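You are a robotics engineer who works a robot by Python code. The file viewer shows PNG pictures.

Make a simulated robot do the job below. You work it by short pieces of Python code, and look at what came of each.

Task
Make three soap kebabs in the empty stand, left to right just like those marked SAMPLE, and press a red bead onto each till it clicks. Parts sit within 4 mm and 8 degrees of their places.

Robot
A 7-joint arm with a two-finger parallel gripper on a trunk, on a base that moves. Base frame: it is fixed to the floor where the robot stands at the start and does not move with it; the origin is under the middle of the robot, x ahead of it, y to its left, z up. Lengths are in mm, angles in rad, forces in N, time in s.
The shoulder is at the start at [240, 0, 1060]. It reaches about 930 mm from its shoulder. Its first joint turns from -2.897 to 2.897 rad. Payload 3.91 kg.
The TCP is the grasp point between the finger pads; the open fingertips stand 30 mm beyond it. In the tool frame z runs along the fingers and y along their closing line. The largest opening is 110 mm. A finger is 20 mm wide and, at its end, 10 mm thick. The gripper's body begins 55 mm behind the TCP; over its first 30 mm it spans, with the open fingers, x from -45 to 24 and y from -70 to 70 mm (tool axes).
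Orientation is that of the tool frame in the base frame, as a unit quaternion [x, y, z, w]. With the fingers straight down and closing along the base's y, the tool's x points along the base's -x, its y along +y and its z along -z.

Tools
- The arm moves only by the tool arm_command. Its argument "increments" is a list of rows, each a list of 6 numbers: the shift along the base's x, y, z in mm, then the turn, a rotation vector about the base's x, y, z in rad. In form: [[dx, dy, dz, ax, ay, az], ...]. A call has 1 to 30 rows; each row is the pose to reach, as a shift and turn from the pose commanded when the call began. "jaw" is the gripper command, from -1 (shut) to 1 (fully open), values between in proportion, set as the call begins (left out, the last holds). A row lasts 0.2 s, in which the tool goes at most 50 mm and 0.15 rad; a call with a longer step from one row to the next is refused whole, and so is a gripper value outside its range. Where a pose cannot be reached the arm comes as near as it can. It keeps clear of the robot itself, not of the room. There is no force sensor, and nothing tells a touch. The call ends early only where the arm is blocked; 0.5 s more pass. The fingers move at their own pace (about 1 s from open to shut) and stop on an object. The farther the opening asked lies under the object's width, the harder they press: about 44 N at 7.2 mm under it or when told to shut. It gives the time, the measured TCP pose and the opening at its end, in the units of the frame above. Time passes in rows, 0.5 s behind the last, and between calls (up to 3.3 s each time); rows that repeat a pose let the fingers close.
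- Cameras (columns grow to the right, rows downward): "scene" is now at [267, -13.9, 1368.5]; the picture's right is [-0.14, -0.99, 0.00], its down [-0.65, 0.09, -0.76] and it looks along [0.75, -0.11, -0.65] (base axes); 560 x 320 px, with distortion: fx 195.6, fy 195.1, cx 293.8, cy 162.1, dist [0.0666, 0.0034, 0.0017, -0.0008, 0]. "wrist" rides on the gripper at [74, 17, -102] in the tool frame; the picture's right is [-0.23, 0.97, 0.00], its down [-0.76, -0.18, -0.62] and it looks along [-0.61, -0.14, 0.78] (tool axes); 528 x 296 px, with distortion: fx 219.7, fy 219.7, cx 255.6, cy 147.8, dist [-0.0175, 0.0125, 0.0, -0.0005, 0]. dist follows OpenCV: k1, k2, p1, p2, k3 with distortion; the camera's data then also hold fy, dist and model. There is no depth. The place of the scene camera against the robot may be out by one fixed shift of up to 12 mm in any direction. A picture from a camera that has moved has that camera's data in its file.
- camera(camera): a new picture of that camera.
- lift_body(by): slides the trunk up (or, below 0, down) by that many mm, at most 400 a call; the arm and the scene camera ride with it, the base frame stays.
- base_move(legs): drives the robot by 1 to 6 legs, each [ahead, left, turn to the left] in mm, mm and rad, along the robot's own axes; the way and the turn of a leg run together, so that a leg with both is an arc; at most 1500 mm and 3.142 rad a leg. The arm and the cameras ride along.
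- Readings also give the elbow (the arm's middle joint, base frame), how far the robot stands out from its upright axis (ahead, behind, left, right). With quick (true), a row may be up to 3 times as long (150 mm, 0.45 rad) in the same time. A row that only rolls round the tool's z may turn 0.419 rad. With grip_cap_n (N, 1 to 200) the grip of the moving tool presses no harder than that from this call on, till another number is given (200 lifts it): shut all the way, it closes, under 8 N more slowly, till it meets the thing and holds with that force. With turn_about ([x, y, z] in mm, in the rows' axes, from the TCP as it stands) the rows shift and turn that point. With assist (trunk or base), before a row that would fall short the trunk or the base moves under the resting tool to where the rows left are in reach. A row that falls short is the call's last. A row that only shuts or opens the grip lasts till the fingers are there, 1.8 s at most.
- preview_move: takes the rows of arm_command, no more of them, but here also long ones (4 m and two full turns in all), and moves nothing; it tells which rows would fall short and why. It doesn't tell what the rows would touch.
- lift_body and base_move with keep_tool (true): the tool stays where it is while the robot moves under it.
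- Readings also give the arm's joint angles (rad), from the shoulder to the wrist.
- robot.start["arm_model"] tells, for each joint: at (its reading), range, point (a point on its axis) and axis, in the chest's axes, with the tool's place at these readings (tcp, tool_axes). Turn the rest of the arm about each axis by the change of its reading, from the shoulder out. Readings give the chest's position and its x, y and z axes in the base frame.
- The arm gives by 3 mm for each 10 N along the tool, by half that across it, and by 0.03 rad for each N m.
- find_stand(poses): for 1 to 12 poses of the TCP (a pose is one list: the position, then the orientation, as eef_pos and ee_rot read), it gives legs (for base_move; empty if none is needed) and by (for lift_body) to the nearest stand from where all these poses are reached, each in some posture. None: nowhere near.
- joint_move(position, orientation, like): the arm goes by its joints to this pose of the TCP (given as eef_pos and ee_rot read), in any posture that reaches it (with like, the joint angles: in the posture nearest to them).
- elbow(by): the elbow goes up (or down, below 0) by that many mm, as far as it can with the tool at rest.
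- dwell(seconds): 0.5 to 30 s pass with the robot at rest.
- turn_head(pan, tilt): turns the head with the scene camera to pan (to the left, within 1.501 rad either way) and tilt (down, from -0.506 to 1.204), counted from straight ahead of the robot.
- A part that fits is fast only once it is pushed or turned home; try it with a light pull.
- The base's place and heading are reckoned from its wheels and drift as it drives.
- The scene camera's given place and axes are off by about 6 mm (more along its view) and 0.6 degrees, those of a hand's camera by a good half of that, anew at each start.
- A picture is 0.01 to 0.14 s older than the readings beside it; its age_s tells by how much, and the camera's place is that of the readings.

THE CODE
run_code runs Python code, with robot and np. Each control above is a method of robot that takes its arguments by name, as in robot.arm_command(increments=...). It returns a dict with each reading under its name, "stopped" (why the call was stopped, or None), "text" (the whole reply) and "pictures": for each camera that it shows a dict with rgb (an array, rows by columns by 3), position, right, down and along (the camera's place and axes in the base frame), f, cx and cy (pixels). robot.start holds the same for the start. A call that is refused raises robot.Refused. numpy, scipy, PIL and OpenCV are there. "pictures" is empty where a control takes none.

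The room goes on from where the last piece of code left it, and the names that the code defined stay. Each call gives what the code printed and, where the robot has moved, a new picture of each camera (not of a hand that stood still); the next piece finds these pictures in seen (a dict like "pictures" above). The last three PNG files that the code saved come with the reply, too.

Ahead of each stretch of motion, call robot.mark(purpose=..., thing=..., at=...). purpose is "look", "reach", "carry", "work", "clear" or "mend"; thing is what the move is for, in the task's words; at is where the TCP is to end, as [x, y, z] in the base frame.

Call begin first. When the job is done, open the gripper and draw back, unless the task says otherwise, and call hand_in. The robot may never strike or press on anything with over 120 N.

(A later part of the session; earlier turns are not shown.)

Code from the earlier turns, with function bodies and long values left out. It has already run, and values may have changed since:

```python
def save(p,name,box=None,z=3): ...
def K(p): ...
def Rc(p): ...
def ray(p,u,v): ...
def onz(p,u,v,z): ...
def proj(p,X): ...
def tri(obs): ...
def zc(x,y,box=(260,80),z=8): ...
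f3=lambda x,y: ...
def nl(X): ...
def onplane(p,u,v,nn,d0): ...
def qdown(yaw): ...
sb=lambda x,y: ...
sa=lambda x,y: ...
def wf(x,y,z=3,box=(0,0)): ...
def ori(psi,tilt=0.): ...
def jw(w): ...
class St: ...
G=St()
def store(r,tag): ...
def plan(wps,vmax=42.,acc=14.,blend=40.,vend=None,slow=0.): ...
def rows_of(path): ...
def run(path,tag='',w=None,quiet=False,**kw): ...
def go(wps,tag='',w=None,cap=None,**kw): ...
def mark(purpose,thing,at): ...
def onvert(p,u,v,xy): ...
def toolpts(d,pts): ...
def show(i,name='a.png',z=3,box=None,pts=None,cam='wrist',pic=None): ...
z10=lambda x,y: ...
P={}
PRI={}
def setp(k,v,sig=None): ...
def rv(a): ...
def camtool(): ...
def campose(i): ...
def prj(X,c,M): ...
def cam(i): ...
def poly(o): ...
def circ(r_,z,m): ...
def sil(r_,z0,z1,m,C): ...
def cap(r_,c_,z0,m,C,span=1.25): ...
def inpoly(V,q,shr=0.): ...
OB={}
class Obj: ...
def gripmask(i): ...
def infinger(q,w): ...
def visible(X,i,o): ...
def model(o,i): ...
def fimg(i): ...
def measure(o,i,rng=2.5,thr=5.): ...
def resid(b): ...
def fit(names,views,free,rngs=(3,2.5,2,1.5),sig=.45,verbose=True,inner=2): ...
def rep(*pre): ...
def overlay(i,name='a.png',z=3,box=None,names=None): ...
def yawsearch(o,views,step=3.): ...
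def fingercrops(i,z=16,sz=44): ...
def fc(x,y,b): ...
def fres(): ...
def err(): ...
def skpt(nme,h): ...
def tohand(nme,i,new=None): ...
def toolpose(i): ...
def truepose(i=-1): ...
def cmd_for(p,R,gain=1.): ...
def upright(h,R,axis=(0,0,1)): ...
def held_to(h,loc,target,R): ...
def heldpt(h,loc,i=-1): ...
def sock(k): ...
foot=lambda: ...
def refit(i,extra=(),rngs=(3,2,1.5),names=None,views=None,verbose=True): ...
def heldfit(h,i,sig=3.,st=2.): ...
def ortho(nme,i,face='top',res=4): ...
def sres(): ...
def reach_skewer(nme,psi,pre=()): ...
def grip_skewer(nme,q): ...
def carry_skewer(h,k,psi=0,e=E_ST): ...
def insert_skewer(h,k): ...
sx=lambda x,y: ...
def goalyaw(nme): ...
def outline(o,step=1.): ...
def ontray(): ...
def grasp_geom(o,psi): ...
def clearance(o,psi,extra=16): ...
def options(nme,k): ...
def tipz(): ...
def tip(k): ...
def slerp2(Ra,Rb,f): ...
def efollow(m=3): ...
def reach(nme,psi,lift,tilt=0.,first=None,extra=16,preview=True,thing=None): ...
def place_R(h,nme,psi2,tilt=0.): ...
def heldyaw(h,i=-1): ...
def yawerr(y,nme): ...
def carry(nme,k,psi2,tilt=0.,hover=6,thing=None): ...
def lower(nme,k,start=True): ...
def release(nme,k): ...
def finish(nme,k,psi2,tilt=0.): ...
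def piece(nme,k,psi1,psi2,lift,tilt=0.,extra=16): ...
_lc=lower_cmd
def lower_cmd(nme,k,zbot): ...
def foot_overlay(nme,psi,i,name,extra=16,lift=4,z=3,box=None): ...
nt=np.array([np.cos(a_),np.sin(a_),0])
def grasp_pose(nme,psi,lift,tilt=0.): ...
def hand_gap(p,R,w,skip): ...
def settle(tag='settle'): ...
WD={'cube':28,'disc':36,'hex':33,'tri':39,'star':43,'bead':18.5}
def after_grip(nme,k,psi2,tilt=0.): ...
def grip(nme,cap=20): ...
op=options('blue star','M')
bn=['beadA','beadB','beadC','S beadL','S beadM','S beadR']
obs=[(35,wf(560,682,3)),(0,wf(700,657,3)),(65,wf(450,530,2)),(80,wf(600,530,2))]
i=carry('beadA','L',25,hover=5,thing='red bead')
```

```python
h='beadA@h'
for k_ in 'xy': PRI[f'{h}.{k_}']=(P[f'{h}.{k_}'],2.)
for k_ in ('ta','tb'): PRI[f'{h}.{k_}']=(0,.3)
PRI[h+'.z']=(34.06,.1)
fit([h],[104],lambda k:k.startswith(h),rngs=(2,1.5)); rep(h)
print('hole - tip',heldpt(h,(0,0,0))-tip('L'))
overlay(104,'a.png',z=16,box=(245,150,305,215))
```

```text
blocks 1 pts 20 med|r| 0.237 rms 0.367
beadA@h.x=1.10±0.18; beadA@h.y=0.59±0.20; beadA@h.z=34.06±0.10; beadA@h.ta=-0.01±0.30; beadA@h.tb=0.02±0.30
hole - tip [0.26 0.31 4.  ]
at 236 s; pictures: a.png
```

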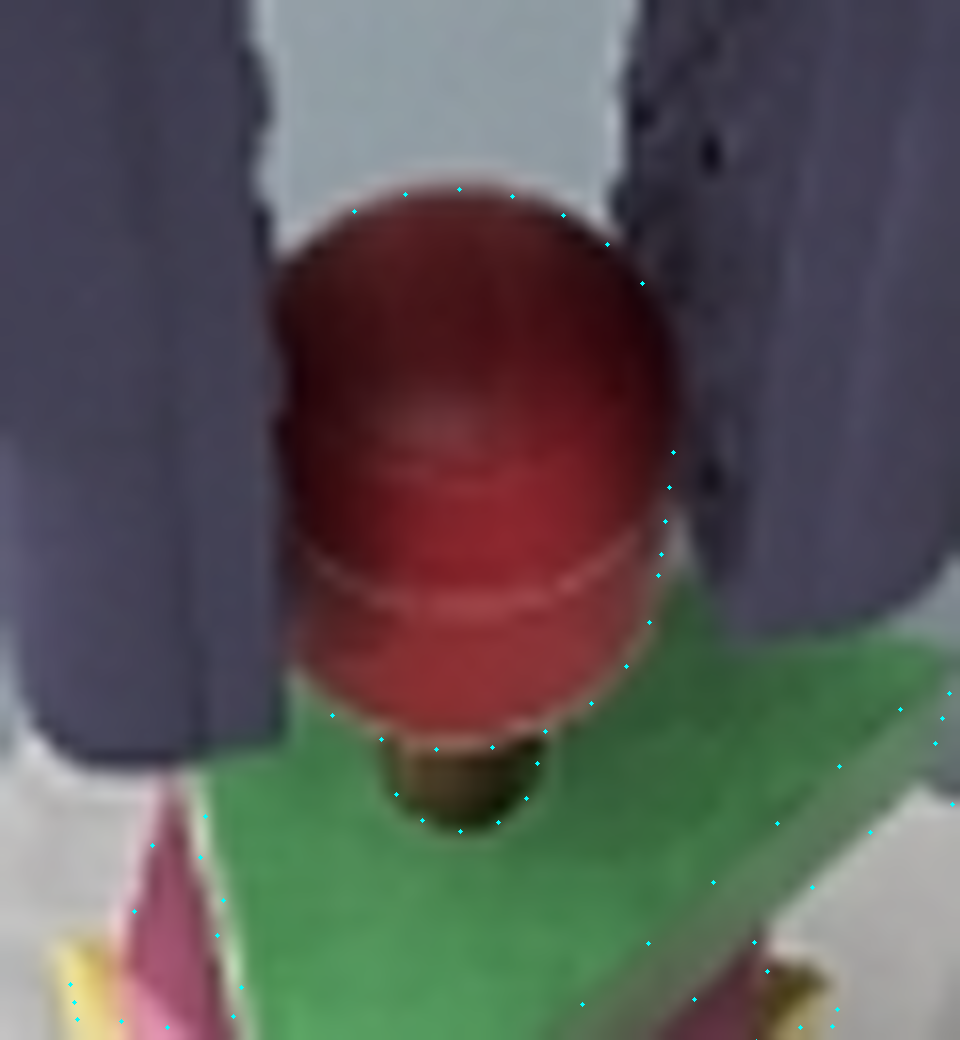

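```python
def bead_state(nme,k,i):
    h=nme+'@h'; refit(i,rngs=(3,2,1.5),verbose=False)
    b_=measure(OB[h],i,2.); e=truepose()[0]-G.p
    print('bead underside',heldpt(h,(0,0,0))-[*tip(k)[:2],0],'true-cmd',e,'held resid',np.round(np.median(resid(b_)),2),np.median(np.abs(resid(b_))).round(2)); return heldpt(h,(0,0,0))[2],e
a,b=_lc('beadA','L',992.0)
mark("work","red bead",b[0])
i=go([a,b],'bead down L',vmax=5,acc=4,blend=1.)
bead_state('beadA','L',i); overlay(i,'a.png',z=10,box=(225,140,325,240))
```

```text
[105] bead down L t=237.7 p=[1055.3, 208.5, 1028.8] err=[ 1.4 -0.7  0.6] aerr=[-0.32, -0.0, -0.18] w=17.1 q=[-1.435, 1.689, 1.522, 1.452, 1.459, 1.635, 2.393] elbow=[700.6, 285.3, 1206.9] trunk=[-675.0, 7.0]
bead underside [  0.1   -0.19 993.57] true-cmd [ 1.12 -0.29 -0.53] held resid 0.0 0.27
at 238 s; pictures: scene, wrist, a.png
```

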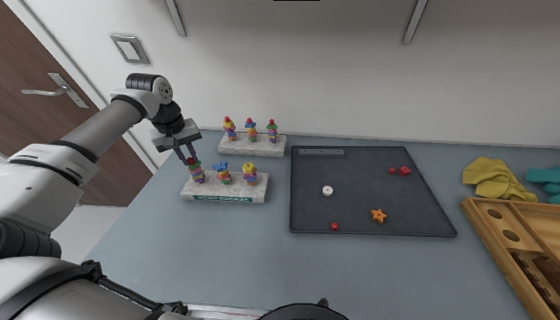

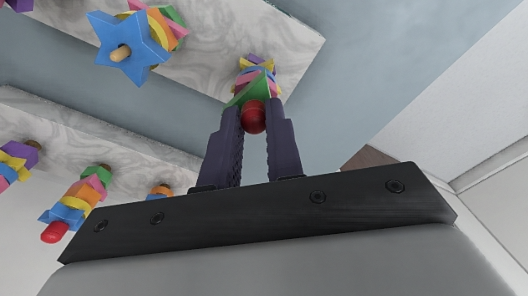

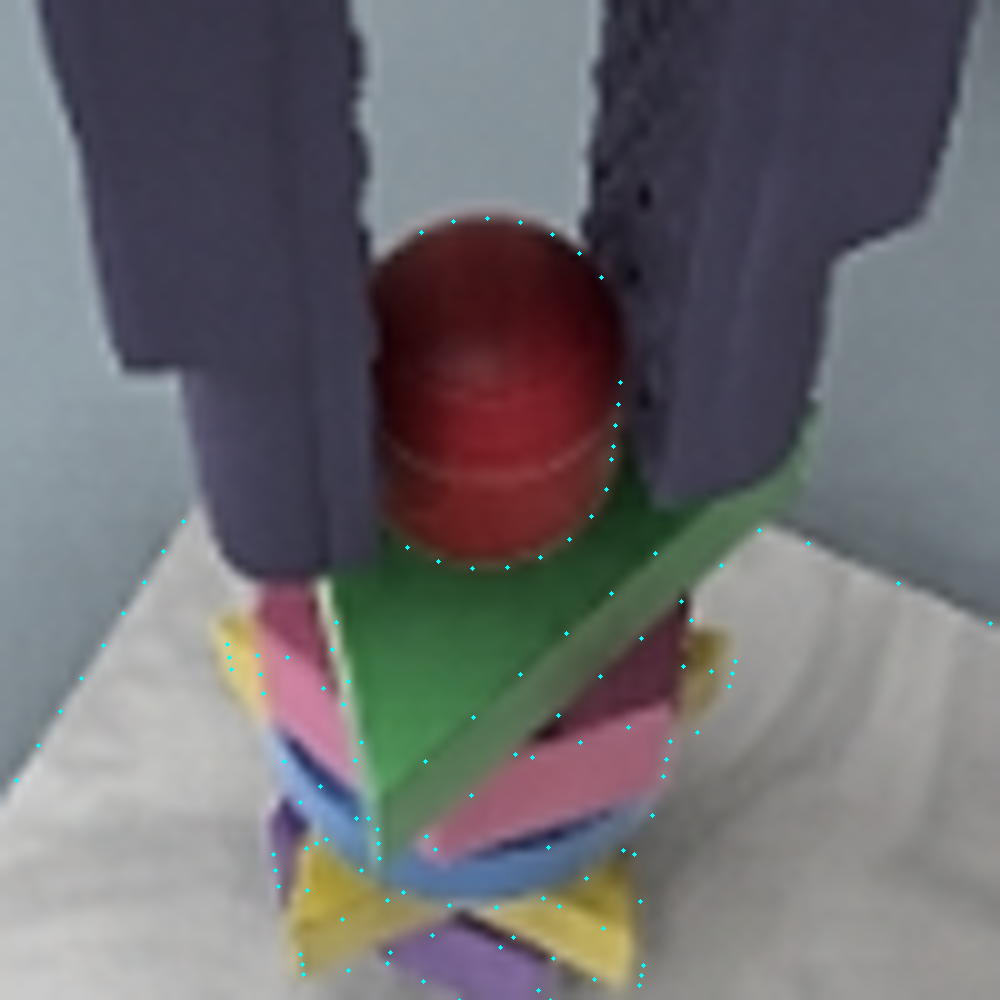

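```python
t=G.p+[0,0,-7]
mark("work","red bead",t)
i=go([(t,None)],'bead press L',vmax=4,acc=4)
bead_state('beadA','L',i); overlay(i,'a.png',z=10,box=(225,140,325,240))
```

```text
[106] bead press L t=238.5 p=[1053.5, 209.0, 1026.8] err=[-0.4 -0.2  5.6] aerr=[-0.27, -0.22, -0.18] w=17.1 q=[-1.435, 1.686, 1.524, 1.45, 1.461, 1.63, 2.395] elbow=[704.4, 288.1, 1208.1] trunk=[-675.0, 7.0]
bead underside [  0.22   0.23 992.46] true-cmd [1.11 0.17 5.37] held resid -0.03 0.4
at 239 s; pictures: scene, wrist, a.png
```

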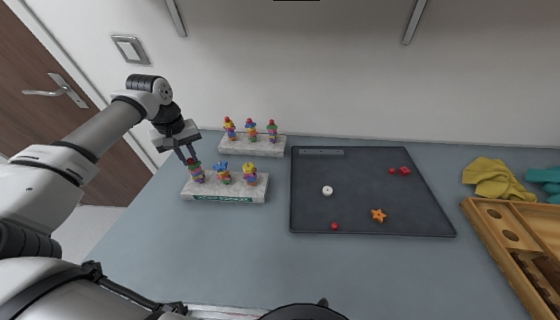

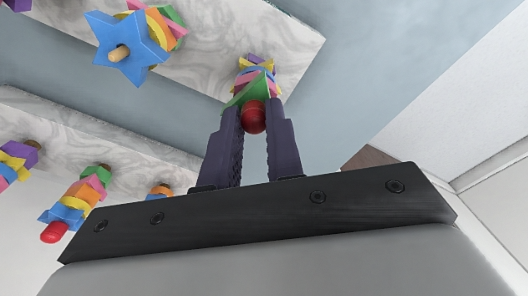

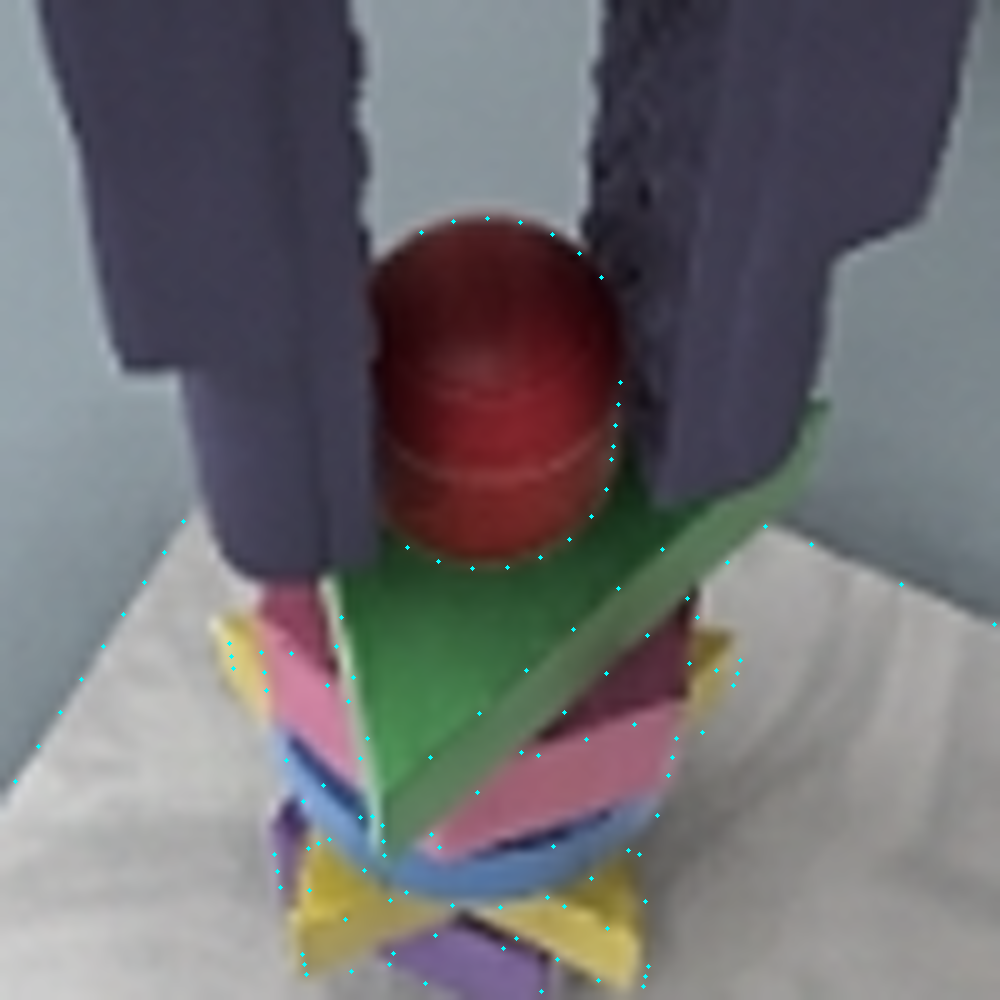

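```python
def stack_rise(k,i):
    """height of the kebab's soaps in view i against their resting height"""
    nm=['K '+x for x in G.stack[k]]; sk='k'+k
    others=[x for x,o in OB.items() if o.on(i) and x not in nm and x!=sk and o.frame=='world']
    refit(i,names=others,verbose=False)
    z0={x:P[x+'.z'] for x in nm}; sc=[]
    for dz in np.arange(-1,7.1,.5):
        for x in nm: P[x+'.z']=z0[x]+dz
        sc.append((round(sum(b['score']*b['nvis'] for x in nm for b in [measure(OB[x],i,1.5)] if b)),float(dz)))
    for x in nm: P[x+'.z']=z0[x]
    print('scores',sc); return max(sc)[1]
t=G.p+[0,0,10.6]
mark("work","red bead",t)
i=go([(t,None)],'bead pull L',vmax=5,acc=5)
print('stack rise',stack_rise('L',i),'bead underside',heldpt('beadA@h',(0,0,0)),'true-cmd',truepose()[0]-G.p)
overlay(i,'a.png',z=10,box=(225,140,325,250))
```

```text
[107] bead pull L t=239.6 p=[1055.2, 209.7, 1030.1] err=[ 1.3  0.5 -1.7] aerr=[-0.32, -0.0, -0.04] w=17.1 q=[-1.435, 1.693, 1.52, 1.45, 1.456, 1.639, 2.393] elbow=[703.2, 284.3, 1207.7] trunk=[-675.0, 7.0]
scores [(1249, -1.0), (1311, -0.5), (1375, 0.0), (1484, 0.5), (1580, 1.0), (1665, 1.5), (1771, 2.0), (1850, 2.5), (1906, 3.0), (1950, 3.5), (1958, 4.0), (1934, 4.5), (1887, 5.0), (1818, 5.5), (1707, 6.0), (1600, 6.5), (1527, 7.0)]
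stack rise 4.0 bead underside [1053.82  209.21  995.53] true-cmd [ 1.24 -0.03 -2.17]
at 240 s; pictures: scene, wrist, a.png
```

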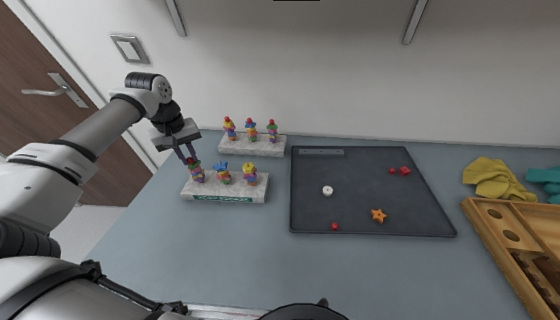

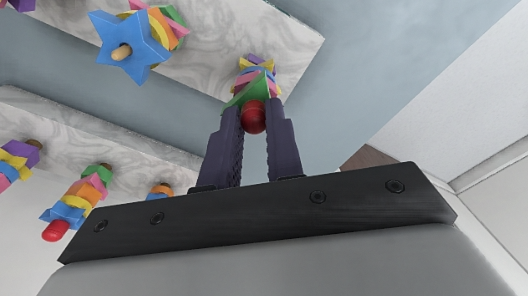

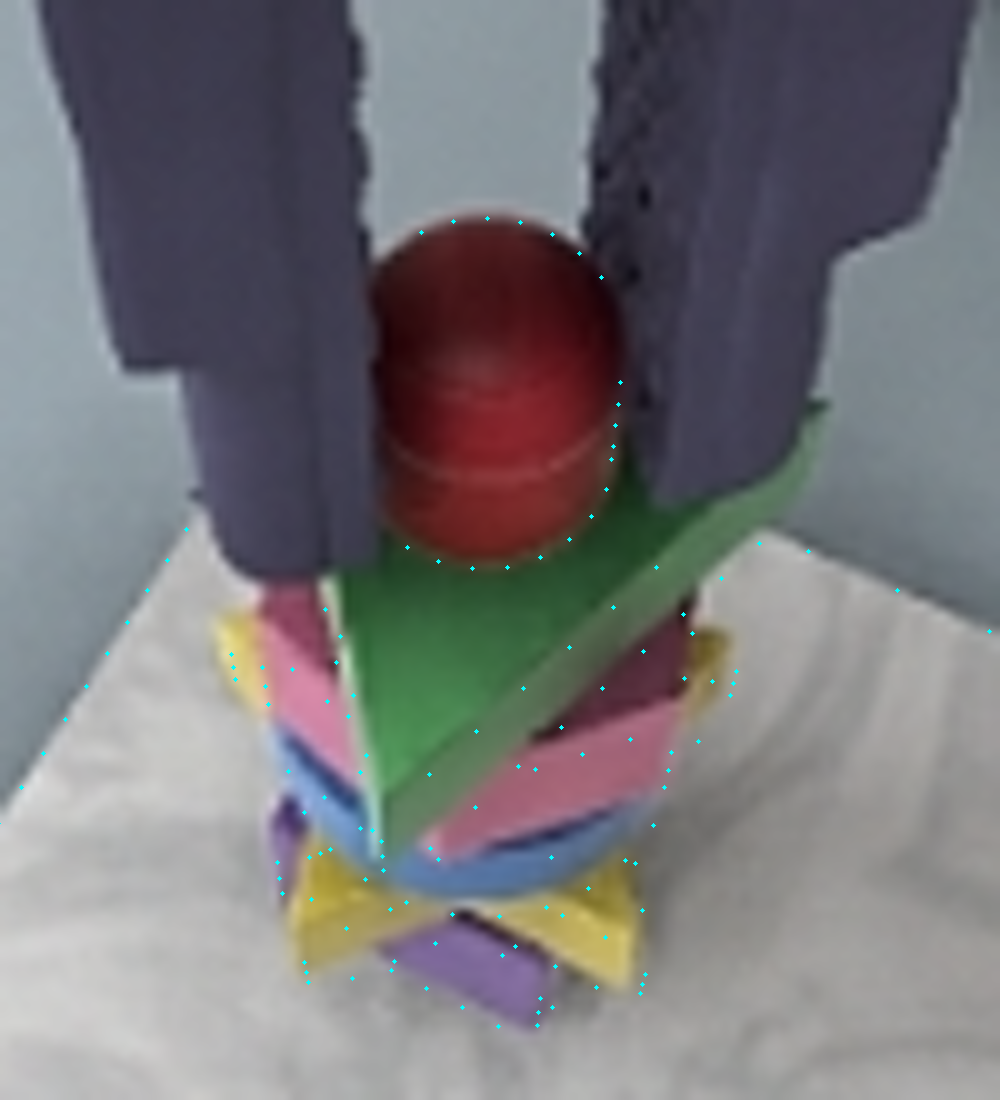

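```python
def bead_release(nme,k):
    h=nme+'@h'; z=heldpt(h,(0,0,0))[2]; t=G.p+[0,0,991.0-z]
    mark("carry","kebab",t)
    i=go([(t,None)],'seat '+k,vmax=4,acc=4); bead_state(nme,k,i)
    mark("clear","red bead",t)
    i=run([(G.p,G.R)],'open '+nme,w=34); OB[h].views[1]=i-1
    o=Obj('K '+nme,'bead',(*tip(k)[:2],992.3),views=(i,9999))
    for a,s_ in zip('xyz',(.3,.3,2)): PRI[f'K {nme}.{a}']=(P[f'K {nme}.{a}'],s_)
    refit(i,['K '+nme]); print('bead rests',o.pose()[0]-[*tip(k)[:2],0],'stack rise',stack_rise(k,i)); return i
i=bead_release('beadA','L'); overlay(i,'b.png',z=10,box=(225,140,325,250))
G.safe=1013; G.lastw=19
i=reach('beadB',62,4.0,thing='red bead',extra=15.5)
overlay(i,'a.png',z=2)
```

```text
[108] seat L t=240.5 p=[1055.3, 209.1, 1027.7] err=[ 1.4 -0.1  0.5] aerr=[-0.32, -0.0, -0.04] w=17.1 q=[-1.435, 1.689, 1.524, 1.45, 1.459, 1.634, 2.393] elbow=[703.8, 287.9, 1206.2] trunk=[-675.0, 7.0]
bead underside [  0.29   0.14 992.61] true-cmd [ 1.32  0.04 -0.57] held resid 0.02 0.43
[109] open beadA t=241.3 p=[1055.0, 209.5, 1026.3] err=[ 1.1  0.3 -0.9] aerr=[-0.32, -0.0, -0.04] w=34.4 q=[-1.435, 1.688, 1.525, 1.452, 1.461, 1.632, 2.393] elbow=[703.8, 287.9, 1206.2] trunk=[-675.0, 7.0]
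blocks 25 pts 522 med|r| 0.209 rms 0.454
scores [(2315, -1.0), (2403, -0.5), (2456, 0.0), (2460, 0.5), (2444, 1.0), (2403, 1.5), (2304, 2.0), (2209, 2.5), (2156, 3.0), (2096, 3.5), (2001, 4.0), (1920, 4.5), (1791, 5.0), (1666, 5.5), (1587, 6.0), (1539, 6.5), (1506, 7.0)]
bead rests [ -0.02   0.2  992.81] stack rise 0.5
[110] at beadB t=246.1 p=[988.5, -498.2, 899.1] err=[ 0.8  1.4 -1.8] aerr=[0.12, -0.2, -0.15] w=34.4 q=[0.017, 1.569, 1.751, 0.988, 1.477, 1.421, 0.771] elbow=[856.7, -164.7, 1157.4] trunk=[-675.0, 7.0]
blocks 2 pts 79 med|r| 0.225 rms 0.345
grasp off by [ 0.22 -2.54 -0.23] yaw 0.0 true-cmd [ 0.01  1.65 -1.55]
at 246 s; pictures: scene, wrist, b.png, a.png
```

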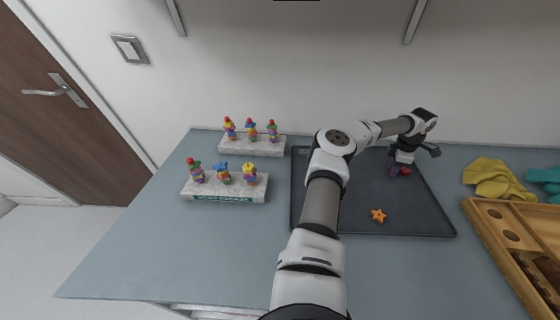

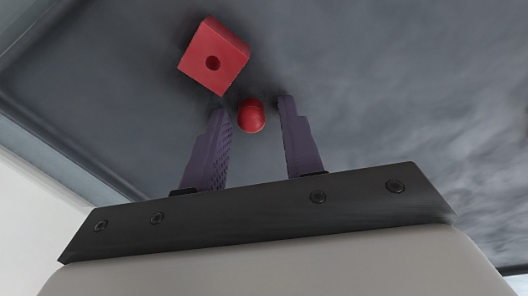

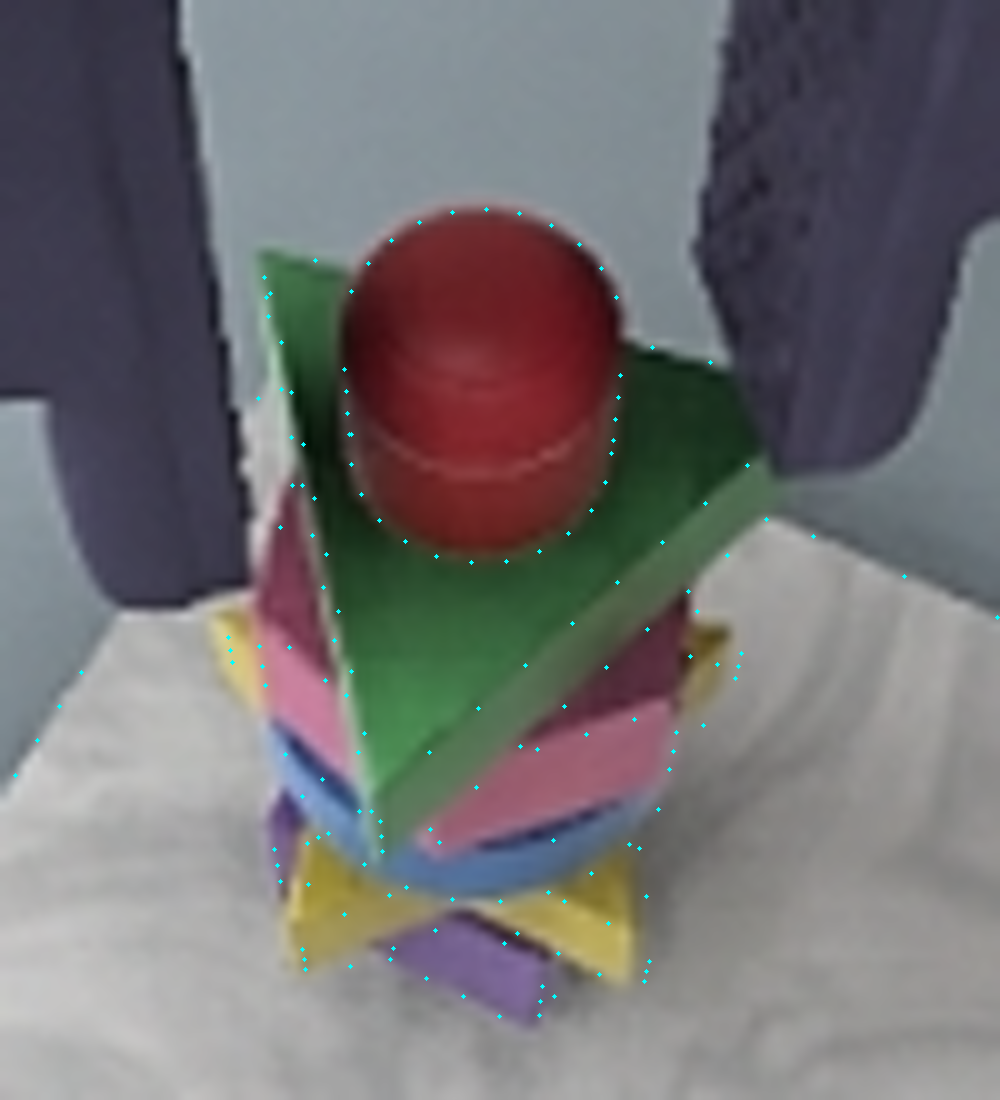

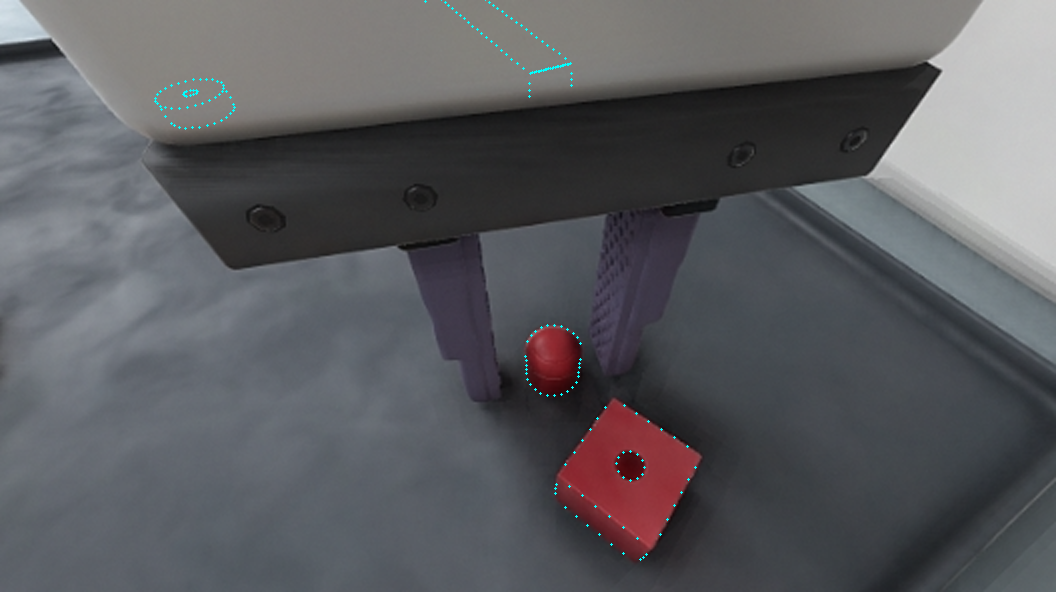

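```python
def bead_hover(nme,k,psi):
    grip(nme,cap=44); h=nme+'@h'
    for k_ in 'xy': PRI[f'{h}.{k_}']=(P[f'{h}.{k_}'],1.)
    for k_ in ('ta','tb'): PRI[f'{h}.{k_}']=(0,.3)
    PRI[h+'.z']=(P[h+'.z'],.15)
    return carry(nme,k,psi,hover=5,thing='red bead')
i=bead_hover('beadB','M',30)
overlay(i,'a.png',z=10,box=(225,140,325,250))
```

```text
[111] grip beadB t=246.9 p=[988.0, -501.0, 899.6] err=[ 0.   1.2 -1. ] aerr=[0.12, -0.2, -0.15] w=18.0 q=[0.028, 1.567, 1.749, 0.976, 1.475, 1.422, 0.775] elbow=[851.3, -171.3, 1154.9] trunk=[-675.0, 7.0]
blocks 2 pts 67 med|r| 0.239 rms 0.351
moved [-1.01  0.03  0.  ] 0.0
held [-0.05  0.49 34.11]
[112] hover beadB t=251.0 p=[1031.1, 123.9, 1045.1] err=[ 0.8  1.5 -1.1] aerr=[0.0, 0.19, -0.09] w=18.0 q=[-1.417, 1.719, 1.478, 1.665, 1.414, 1.649, 2.065] elbow=[708.7, 282.3, 1217.9] trunk=[-675.0, 7.0]
blocks 30 pts 686 med|r| 0.213 rms 0.409
slip [0.35 0.13 0.01] hole - tip [-0.68  1.94  5.46] axis [ 0.13 -0.04] yaw err 0.0 true-cmd [ 0.76  1.71 -1.13]
at 251 s; pictures: scene, wrist, a.png
```

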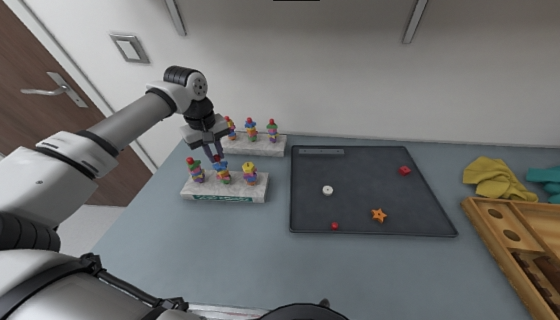

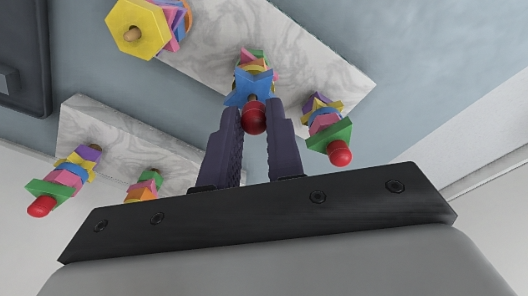

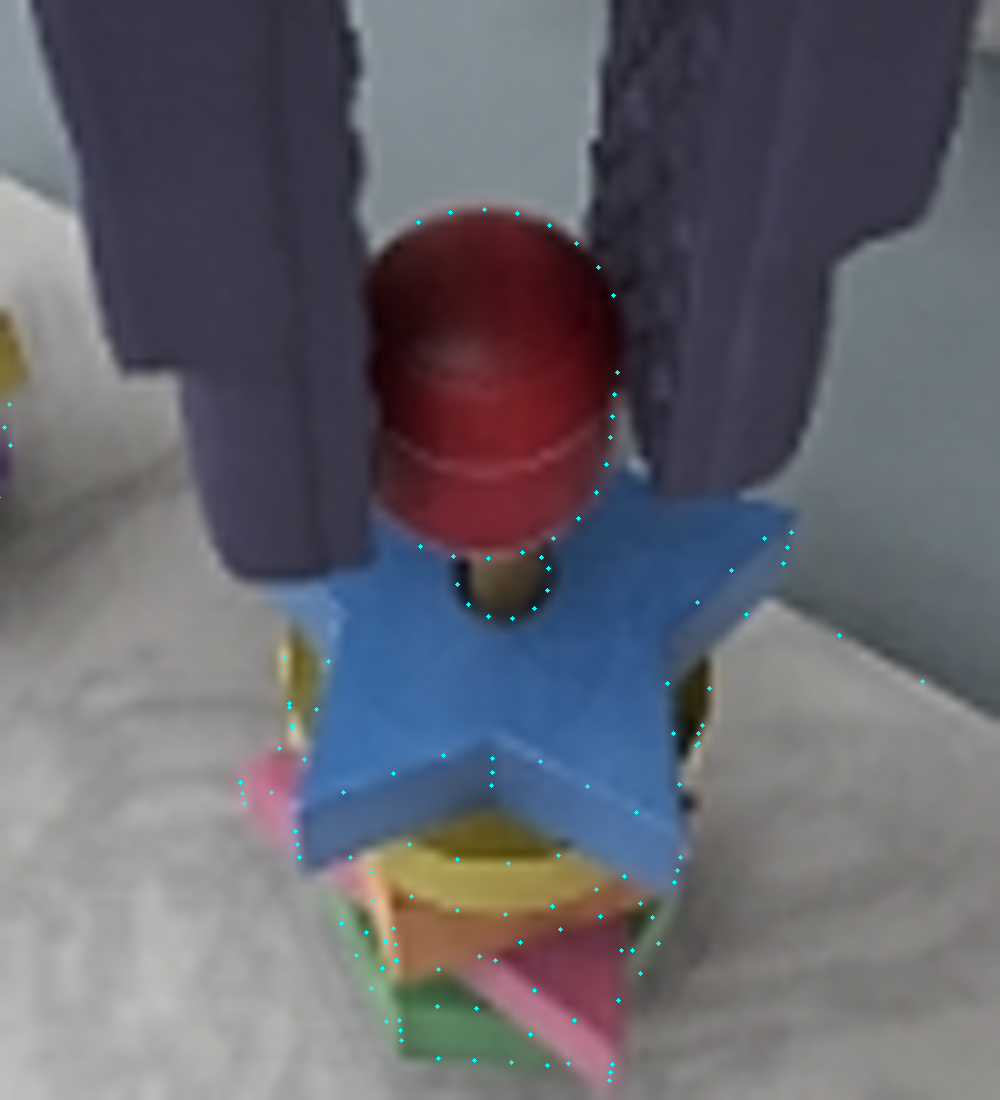

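```python
def bead_press(nme,k):
    a,b=_lc(nme,k,992.5); t=b[0]+[0,0,-6.5]
    mark("work","red bead",b[0])
    i=go([a,(t,b[1])],'bead press '+k,vmax=5,acc=4,blend=.7)
    z,e=bead_state(nme,k,i); overlay(i,'a.png',z=8,box=(225,140,325,250))
    if z>993.6: print('not home'); return False
    t=G.p+[0,0,e[2]+1.2+4]
    i=go([(t,None)],'bead pull '+k,vmax=5,acc=5)
    rise=stack_rise(k,i); zz=heldpt(nme+'@h',(0,0,0))[2]; print('stack rise',rise,'bead rise',round(zz-z,1))
    overlay(i,'b.png',z=8,box=(225,140,325,250))
    return rise>2 and abs(rise-(zz-z))<1.5
print(bead_press('beadB','M'))
```

```text
[113] bead press M t=252.6 p=[1031.3, 120.6, 1028.5] err=[0.4 0.2 7.2] aerr=[0.21, 0.13, -0.09] w=18.0 q=[-1.412, 1.696, 1.504, 1.679, 1.443, 1.621, 2.053] elbow=[705.4, 281.3, 1209.6] trunk=[-675.0, 7.0]
bead underside [  0.17  -1.81 992.83] true-cmd [ 0.89 -0.19  5.69] held resid 0.02 0.35
[114] bead pull M t=254.0 p=[1031.0, 120.6, 1032.3] err=[0.1 0.2 0.2] aerr=[0.18, 0.24, -0.09] w=18.0 q=[-1.412, 1.705, 1.497, 1.672, 1.433, 1.632, 2.056] elbow=[709.6, 283.3, 1208.8] trunk=[-675.0, 7.0]
scores [(790, -1.0), (777, -0.5), (763, 0.0), (755, 0.5), (792, 1.0), (816, 1.5), (852, 2.0), (858, 2.5), (949, 3.0), (1008, 3.5), (1085, 4.0), (1177, 4.5), (1231, 5.0), (1251, 5.5), (1280, 6.0), (1259, 6.5), (1226, 7.0)]
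stack rise 6.0 bead rise 4.8
True
at 254 s; pictures: scene, wrist, a.png, b.png
```

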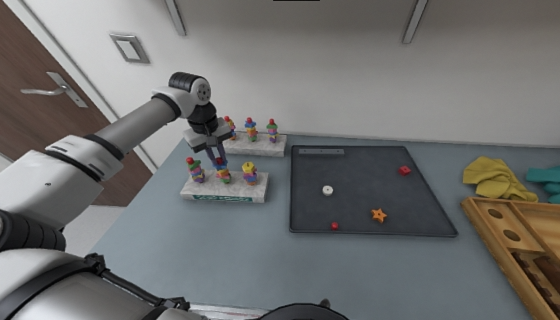

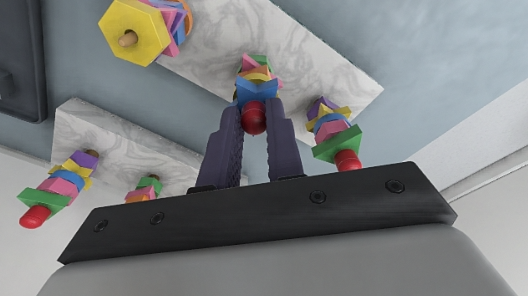

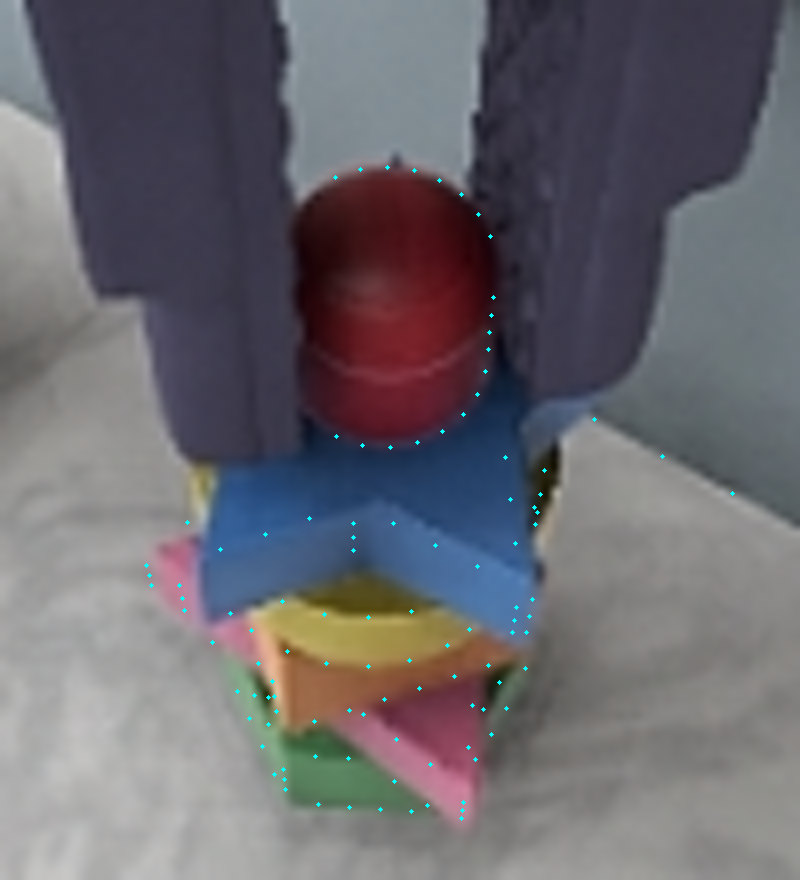

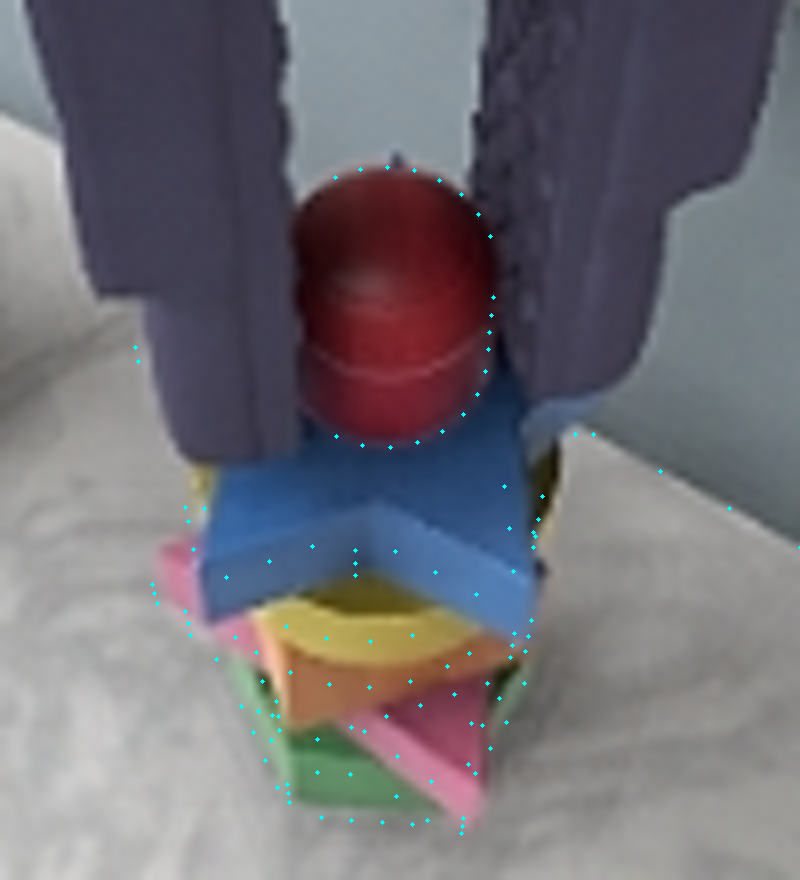

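```python
print(G.p, len(G.log))
print(heldpt('beadB@h',(0,0,0)), tip('M'))
```

```text
[1030.89  120.43 1032.15] 115
[1031.7   121.08  997.61] [1031.18  122.6  1005.5 ]
at 254 s; pictures: none, as the robot has not moved
```

```python
def bead_release(nme,k):
    h=nme+'@h'; b=heldpt(h,(0,0,0)); d=np.clip(tip(k)[:2]-b[:2],-2.5,2.5); t=G.p+[d[0],d[1],991.0-b[2]]
    mark("carry","kebab",t)
    i=go([(t,None)],'seat '+k,vmax=4,acc=4); bead_state(nme,k,i)
    mark("clear","red bead",t)
    i=run([(G.p,G.R)],'open '+nme,w=34); OB[h].views[1]=i-1
    o=Obj('K '+nme,'bead',(*tip(k)[:2],992.3),views=(i,9999))
    for a,s_ in zip('xyz',(.3,.3,2)): PRI[f'K {nme}.{a}']=(P[f'K {nme}.{a}'],s_)
    refit(i,['K '+nme]); print('bead rests',o.pose()[0]-[*tip(k)[:2],0],'stack rise',stack_rise(k,i)); return i
i=bead_release('beadB','M')
overlay(i,'a.png',z=4,box=(170,80,400,296))
```

```text
[115] seat M t=255.0 p=[1031.6, 122.6, 1027.7] err=[1.2 0.6 2.2] aerr=[-0.04, 0.18, 0.02] w=18.0 q=[-1.417, 1.698, 1.503, 1.679, 1.44, 1.621, 2.056] elbow=[707.0, 283.9, 1206.6] trunk=[-675.0, 7.0]
bead underside [ -0.32  -0.58 992.92] true-cmd [ 0.94 -0.36  1.51] held resid 0.04 0.38
[116] open beadB t=255.7 p=[1031.0, 121.4, 1024.7] err=[ 0.6 -0.6 -0.8] aerr=[-0.15, 0.15, 0.02] w=34.2 q=[-1.419, 1.695, 1.506, 1.682, 1.443, 1.618, 2.056] elbow=[707.3, 283.8, 1209.0] trunk=[-675.0, 7.0]
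blocks 29 pts 605 med|r| 0.228 rms 0.442
scores [(1690, -1.0), (1779, -0.5), (1836, 0.0), (1853, 0.5), (1795, 1.0), (1673, 1.5), (1559, 2.0), (1417, 2.5), (1307, 3.0), (1220, 3.5), (1129, 4.0), (1059, 4.5), (1025, 5.0), (996, 5.5), (999, 6.0), (1005, 6.5), (1008, 7.0)]
bead rests [  0.18  -0.51 992.48] stack rise 0.5
at 256 s; pictures: scene, wrist, a.png
```

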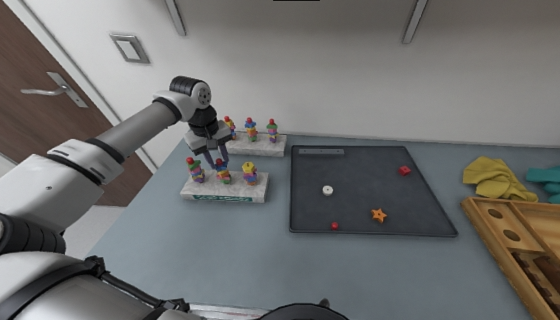

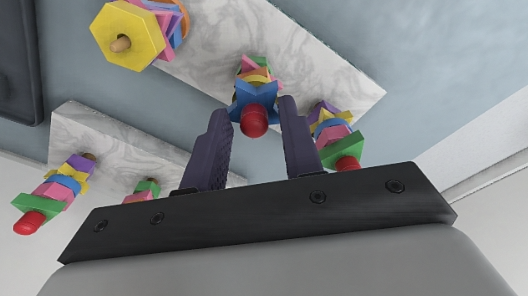

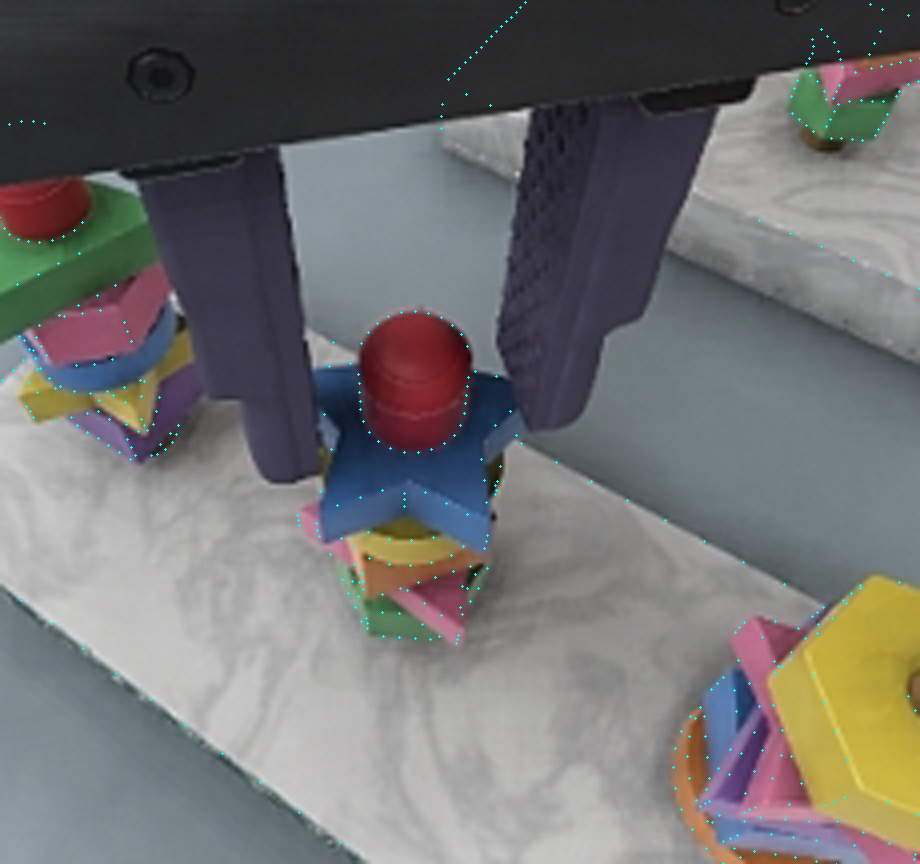

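```python
G.lastw=19
print(G.safe, OB['beadC'].pose()[0])
i=reach('beadC',-11.7,5.0,thing='red bead',extra=15.5)
if i is not None: overlay(i,'a.png',z=5,box=(190,110,370,280))
```

```text
1013 [ 811.14 -203.91  865.08]
[117] at beadC t=259.2 p=[809.7, -205.6, 900.4] err=[-1.4 -1.3 -1.4] aerr=[-0.13, -0.1, -0.01] w=34.2 q=[-0.892, 1.609, 1.759, 2.347, 1.679, 1.407, 1.595] elbow=[839.8, 148.4, 1167.4] trunk=[-675.0, 7.0]
blocks 3 pts 94 med|r| 0.266 rms 0.403
grasp off by [ 1.44  0.76 -0.88] yaw 0.0 true-cmd [-0.97 -0.82 -0.78]
at 259 s; pictures: scene, wrist, a.png
```

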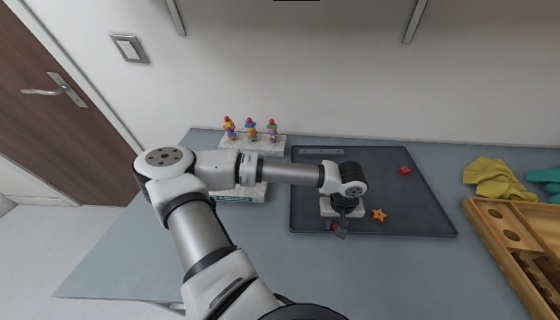

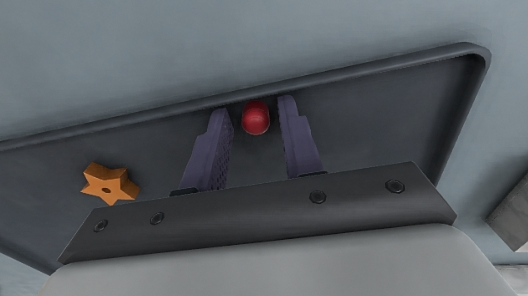

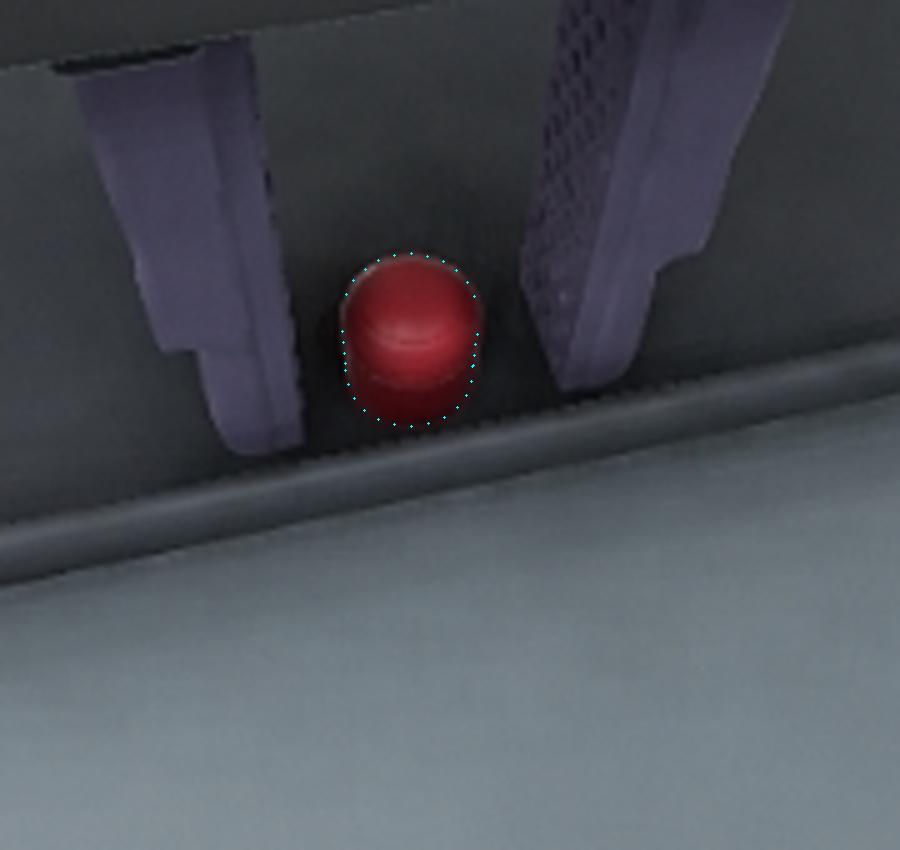

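```python
i=bead_hover('beadC','R',15)
if i is not None: overlay(i,'a.png',z=6,box=(195,110,355,270))
```

```text
[118] grip beadC t=260.1 p=[811.8, -206.6, 901.2] err=[-0.7 -3.   0.3] aerr=[-0.13, -0.1, -0.01] w=17.1 q=[-0.89, 1.609, 1.761, 2.34, 1.679, 1.405, 1.6] elbow=[840.9, 150.9, 1166.5] trunk=[-675.0, 7.0]
blocks 3 pts 85 med|r| 0.144 rms 0.354
moved [ 0.01 -0.57  0.  ] 0.0
held [ 0.68  0.41 35.  ]
[119] hover beadC t=263.2 p=[1008.4, 33.1, 1046.3] err=[ 0.2 -1.7 -0.6] aerr=[0.01, 0.22, -0.07] w=17.1 q=[-1.335, 1.737, 1.459, 1.82, 1.381, 1.639, 2.089] elbow=[731.1, 266.1, 1222.0] trunk=[-675.0, 7.0]
blocks 22 pts 606 med|r| 0.227 rms 0.442
slip [0.46 0.03 0.01] hole - tip [-1.85 -1.76  5.14] axis [ 0.15 -0.02] yaw err 0.0 true-cmd [-0.43 -0.97 -1.21]
at 263 s; pictures: scene, wrist, a.png
```

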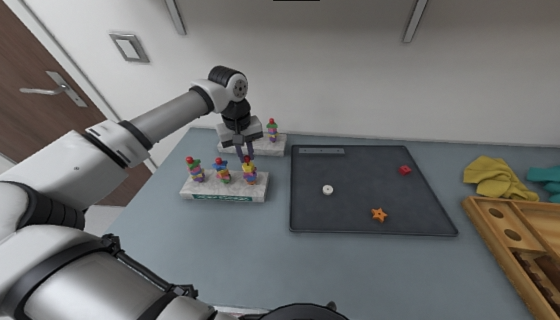

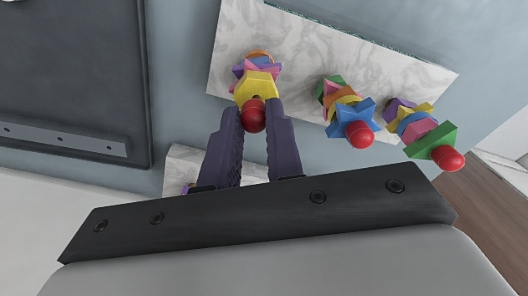

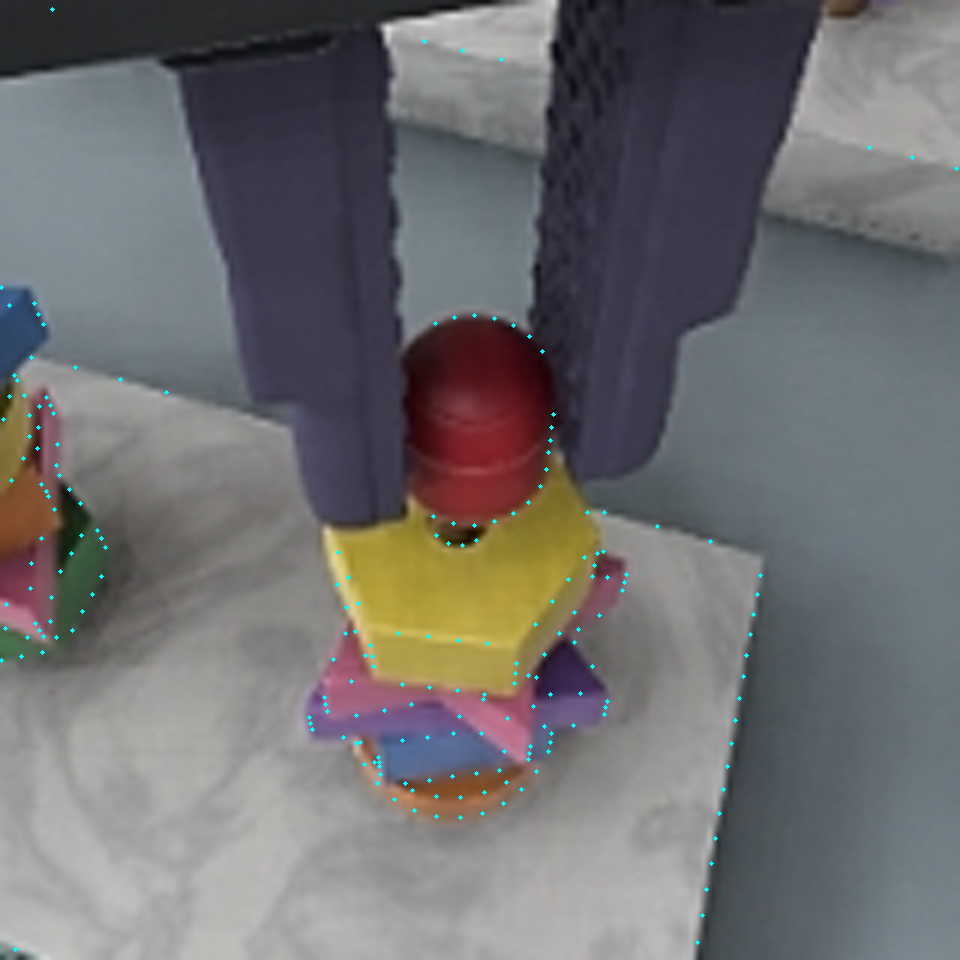

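```python
ok=bead_press('beadC','R'); print(ok)
```

```text
[120] bead press R t=264.9 p=[1009.8, 35.7, 1028.6] err=[-0.2 -0.8  6.4] aerr=[0.0, -0.32, -0.05] w=17.1 q=[-1.339, 1.712, 1.489, 1.829, 1.419, 1.607, 2.091] elbow=[730.5, 267.3, 1211.0] trunk=[-675.0, 7.0]
bead underside [  0.27   0.16 992.39] true-cmd [-0.53 -0.77  5.19] held resid 0.16 0.25
[121] bead pull R t=265.9 p=[1010.9, 36.0, 1031.5] err=[ 0.9 -0.5 -1.1] aerr=[0.1, -0.2, -0.18] w=17.1 q=[-1.337, 1.717, 1.482, 1.822, 1.408, 1.614, 2.093] elbow=[731.4, 266.5, 1213.8] trunk=[-675.0, 7.0]
scores [(1067, -1.0), (1104, -0.5), (1190, 0.0), (1265, 0.5), (1350, 1.0), (1467, 1.5), (1598, 2.0), (1709, 2.5), (1819, 3.0), (1900, 3.5), (1999, 4.0), (2072, 4.5), (2149, 5.0), (2200, 5.5), (2236, 6.0), (2224, 6.5), (2174, 7.0)]
stack rise 6.0 bead rise 3.6
False
at 266 s; pictures: scene, wrist, a.png, b.png
```

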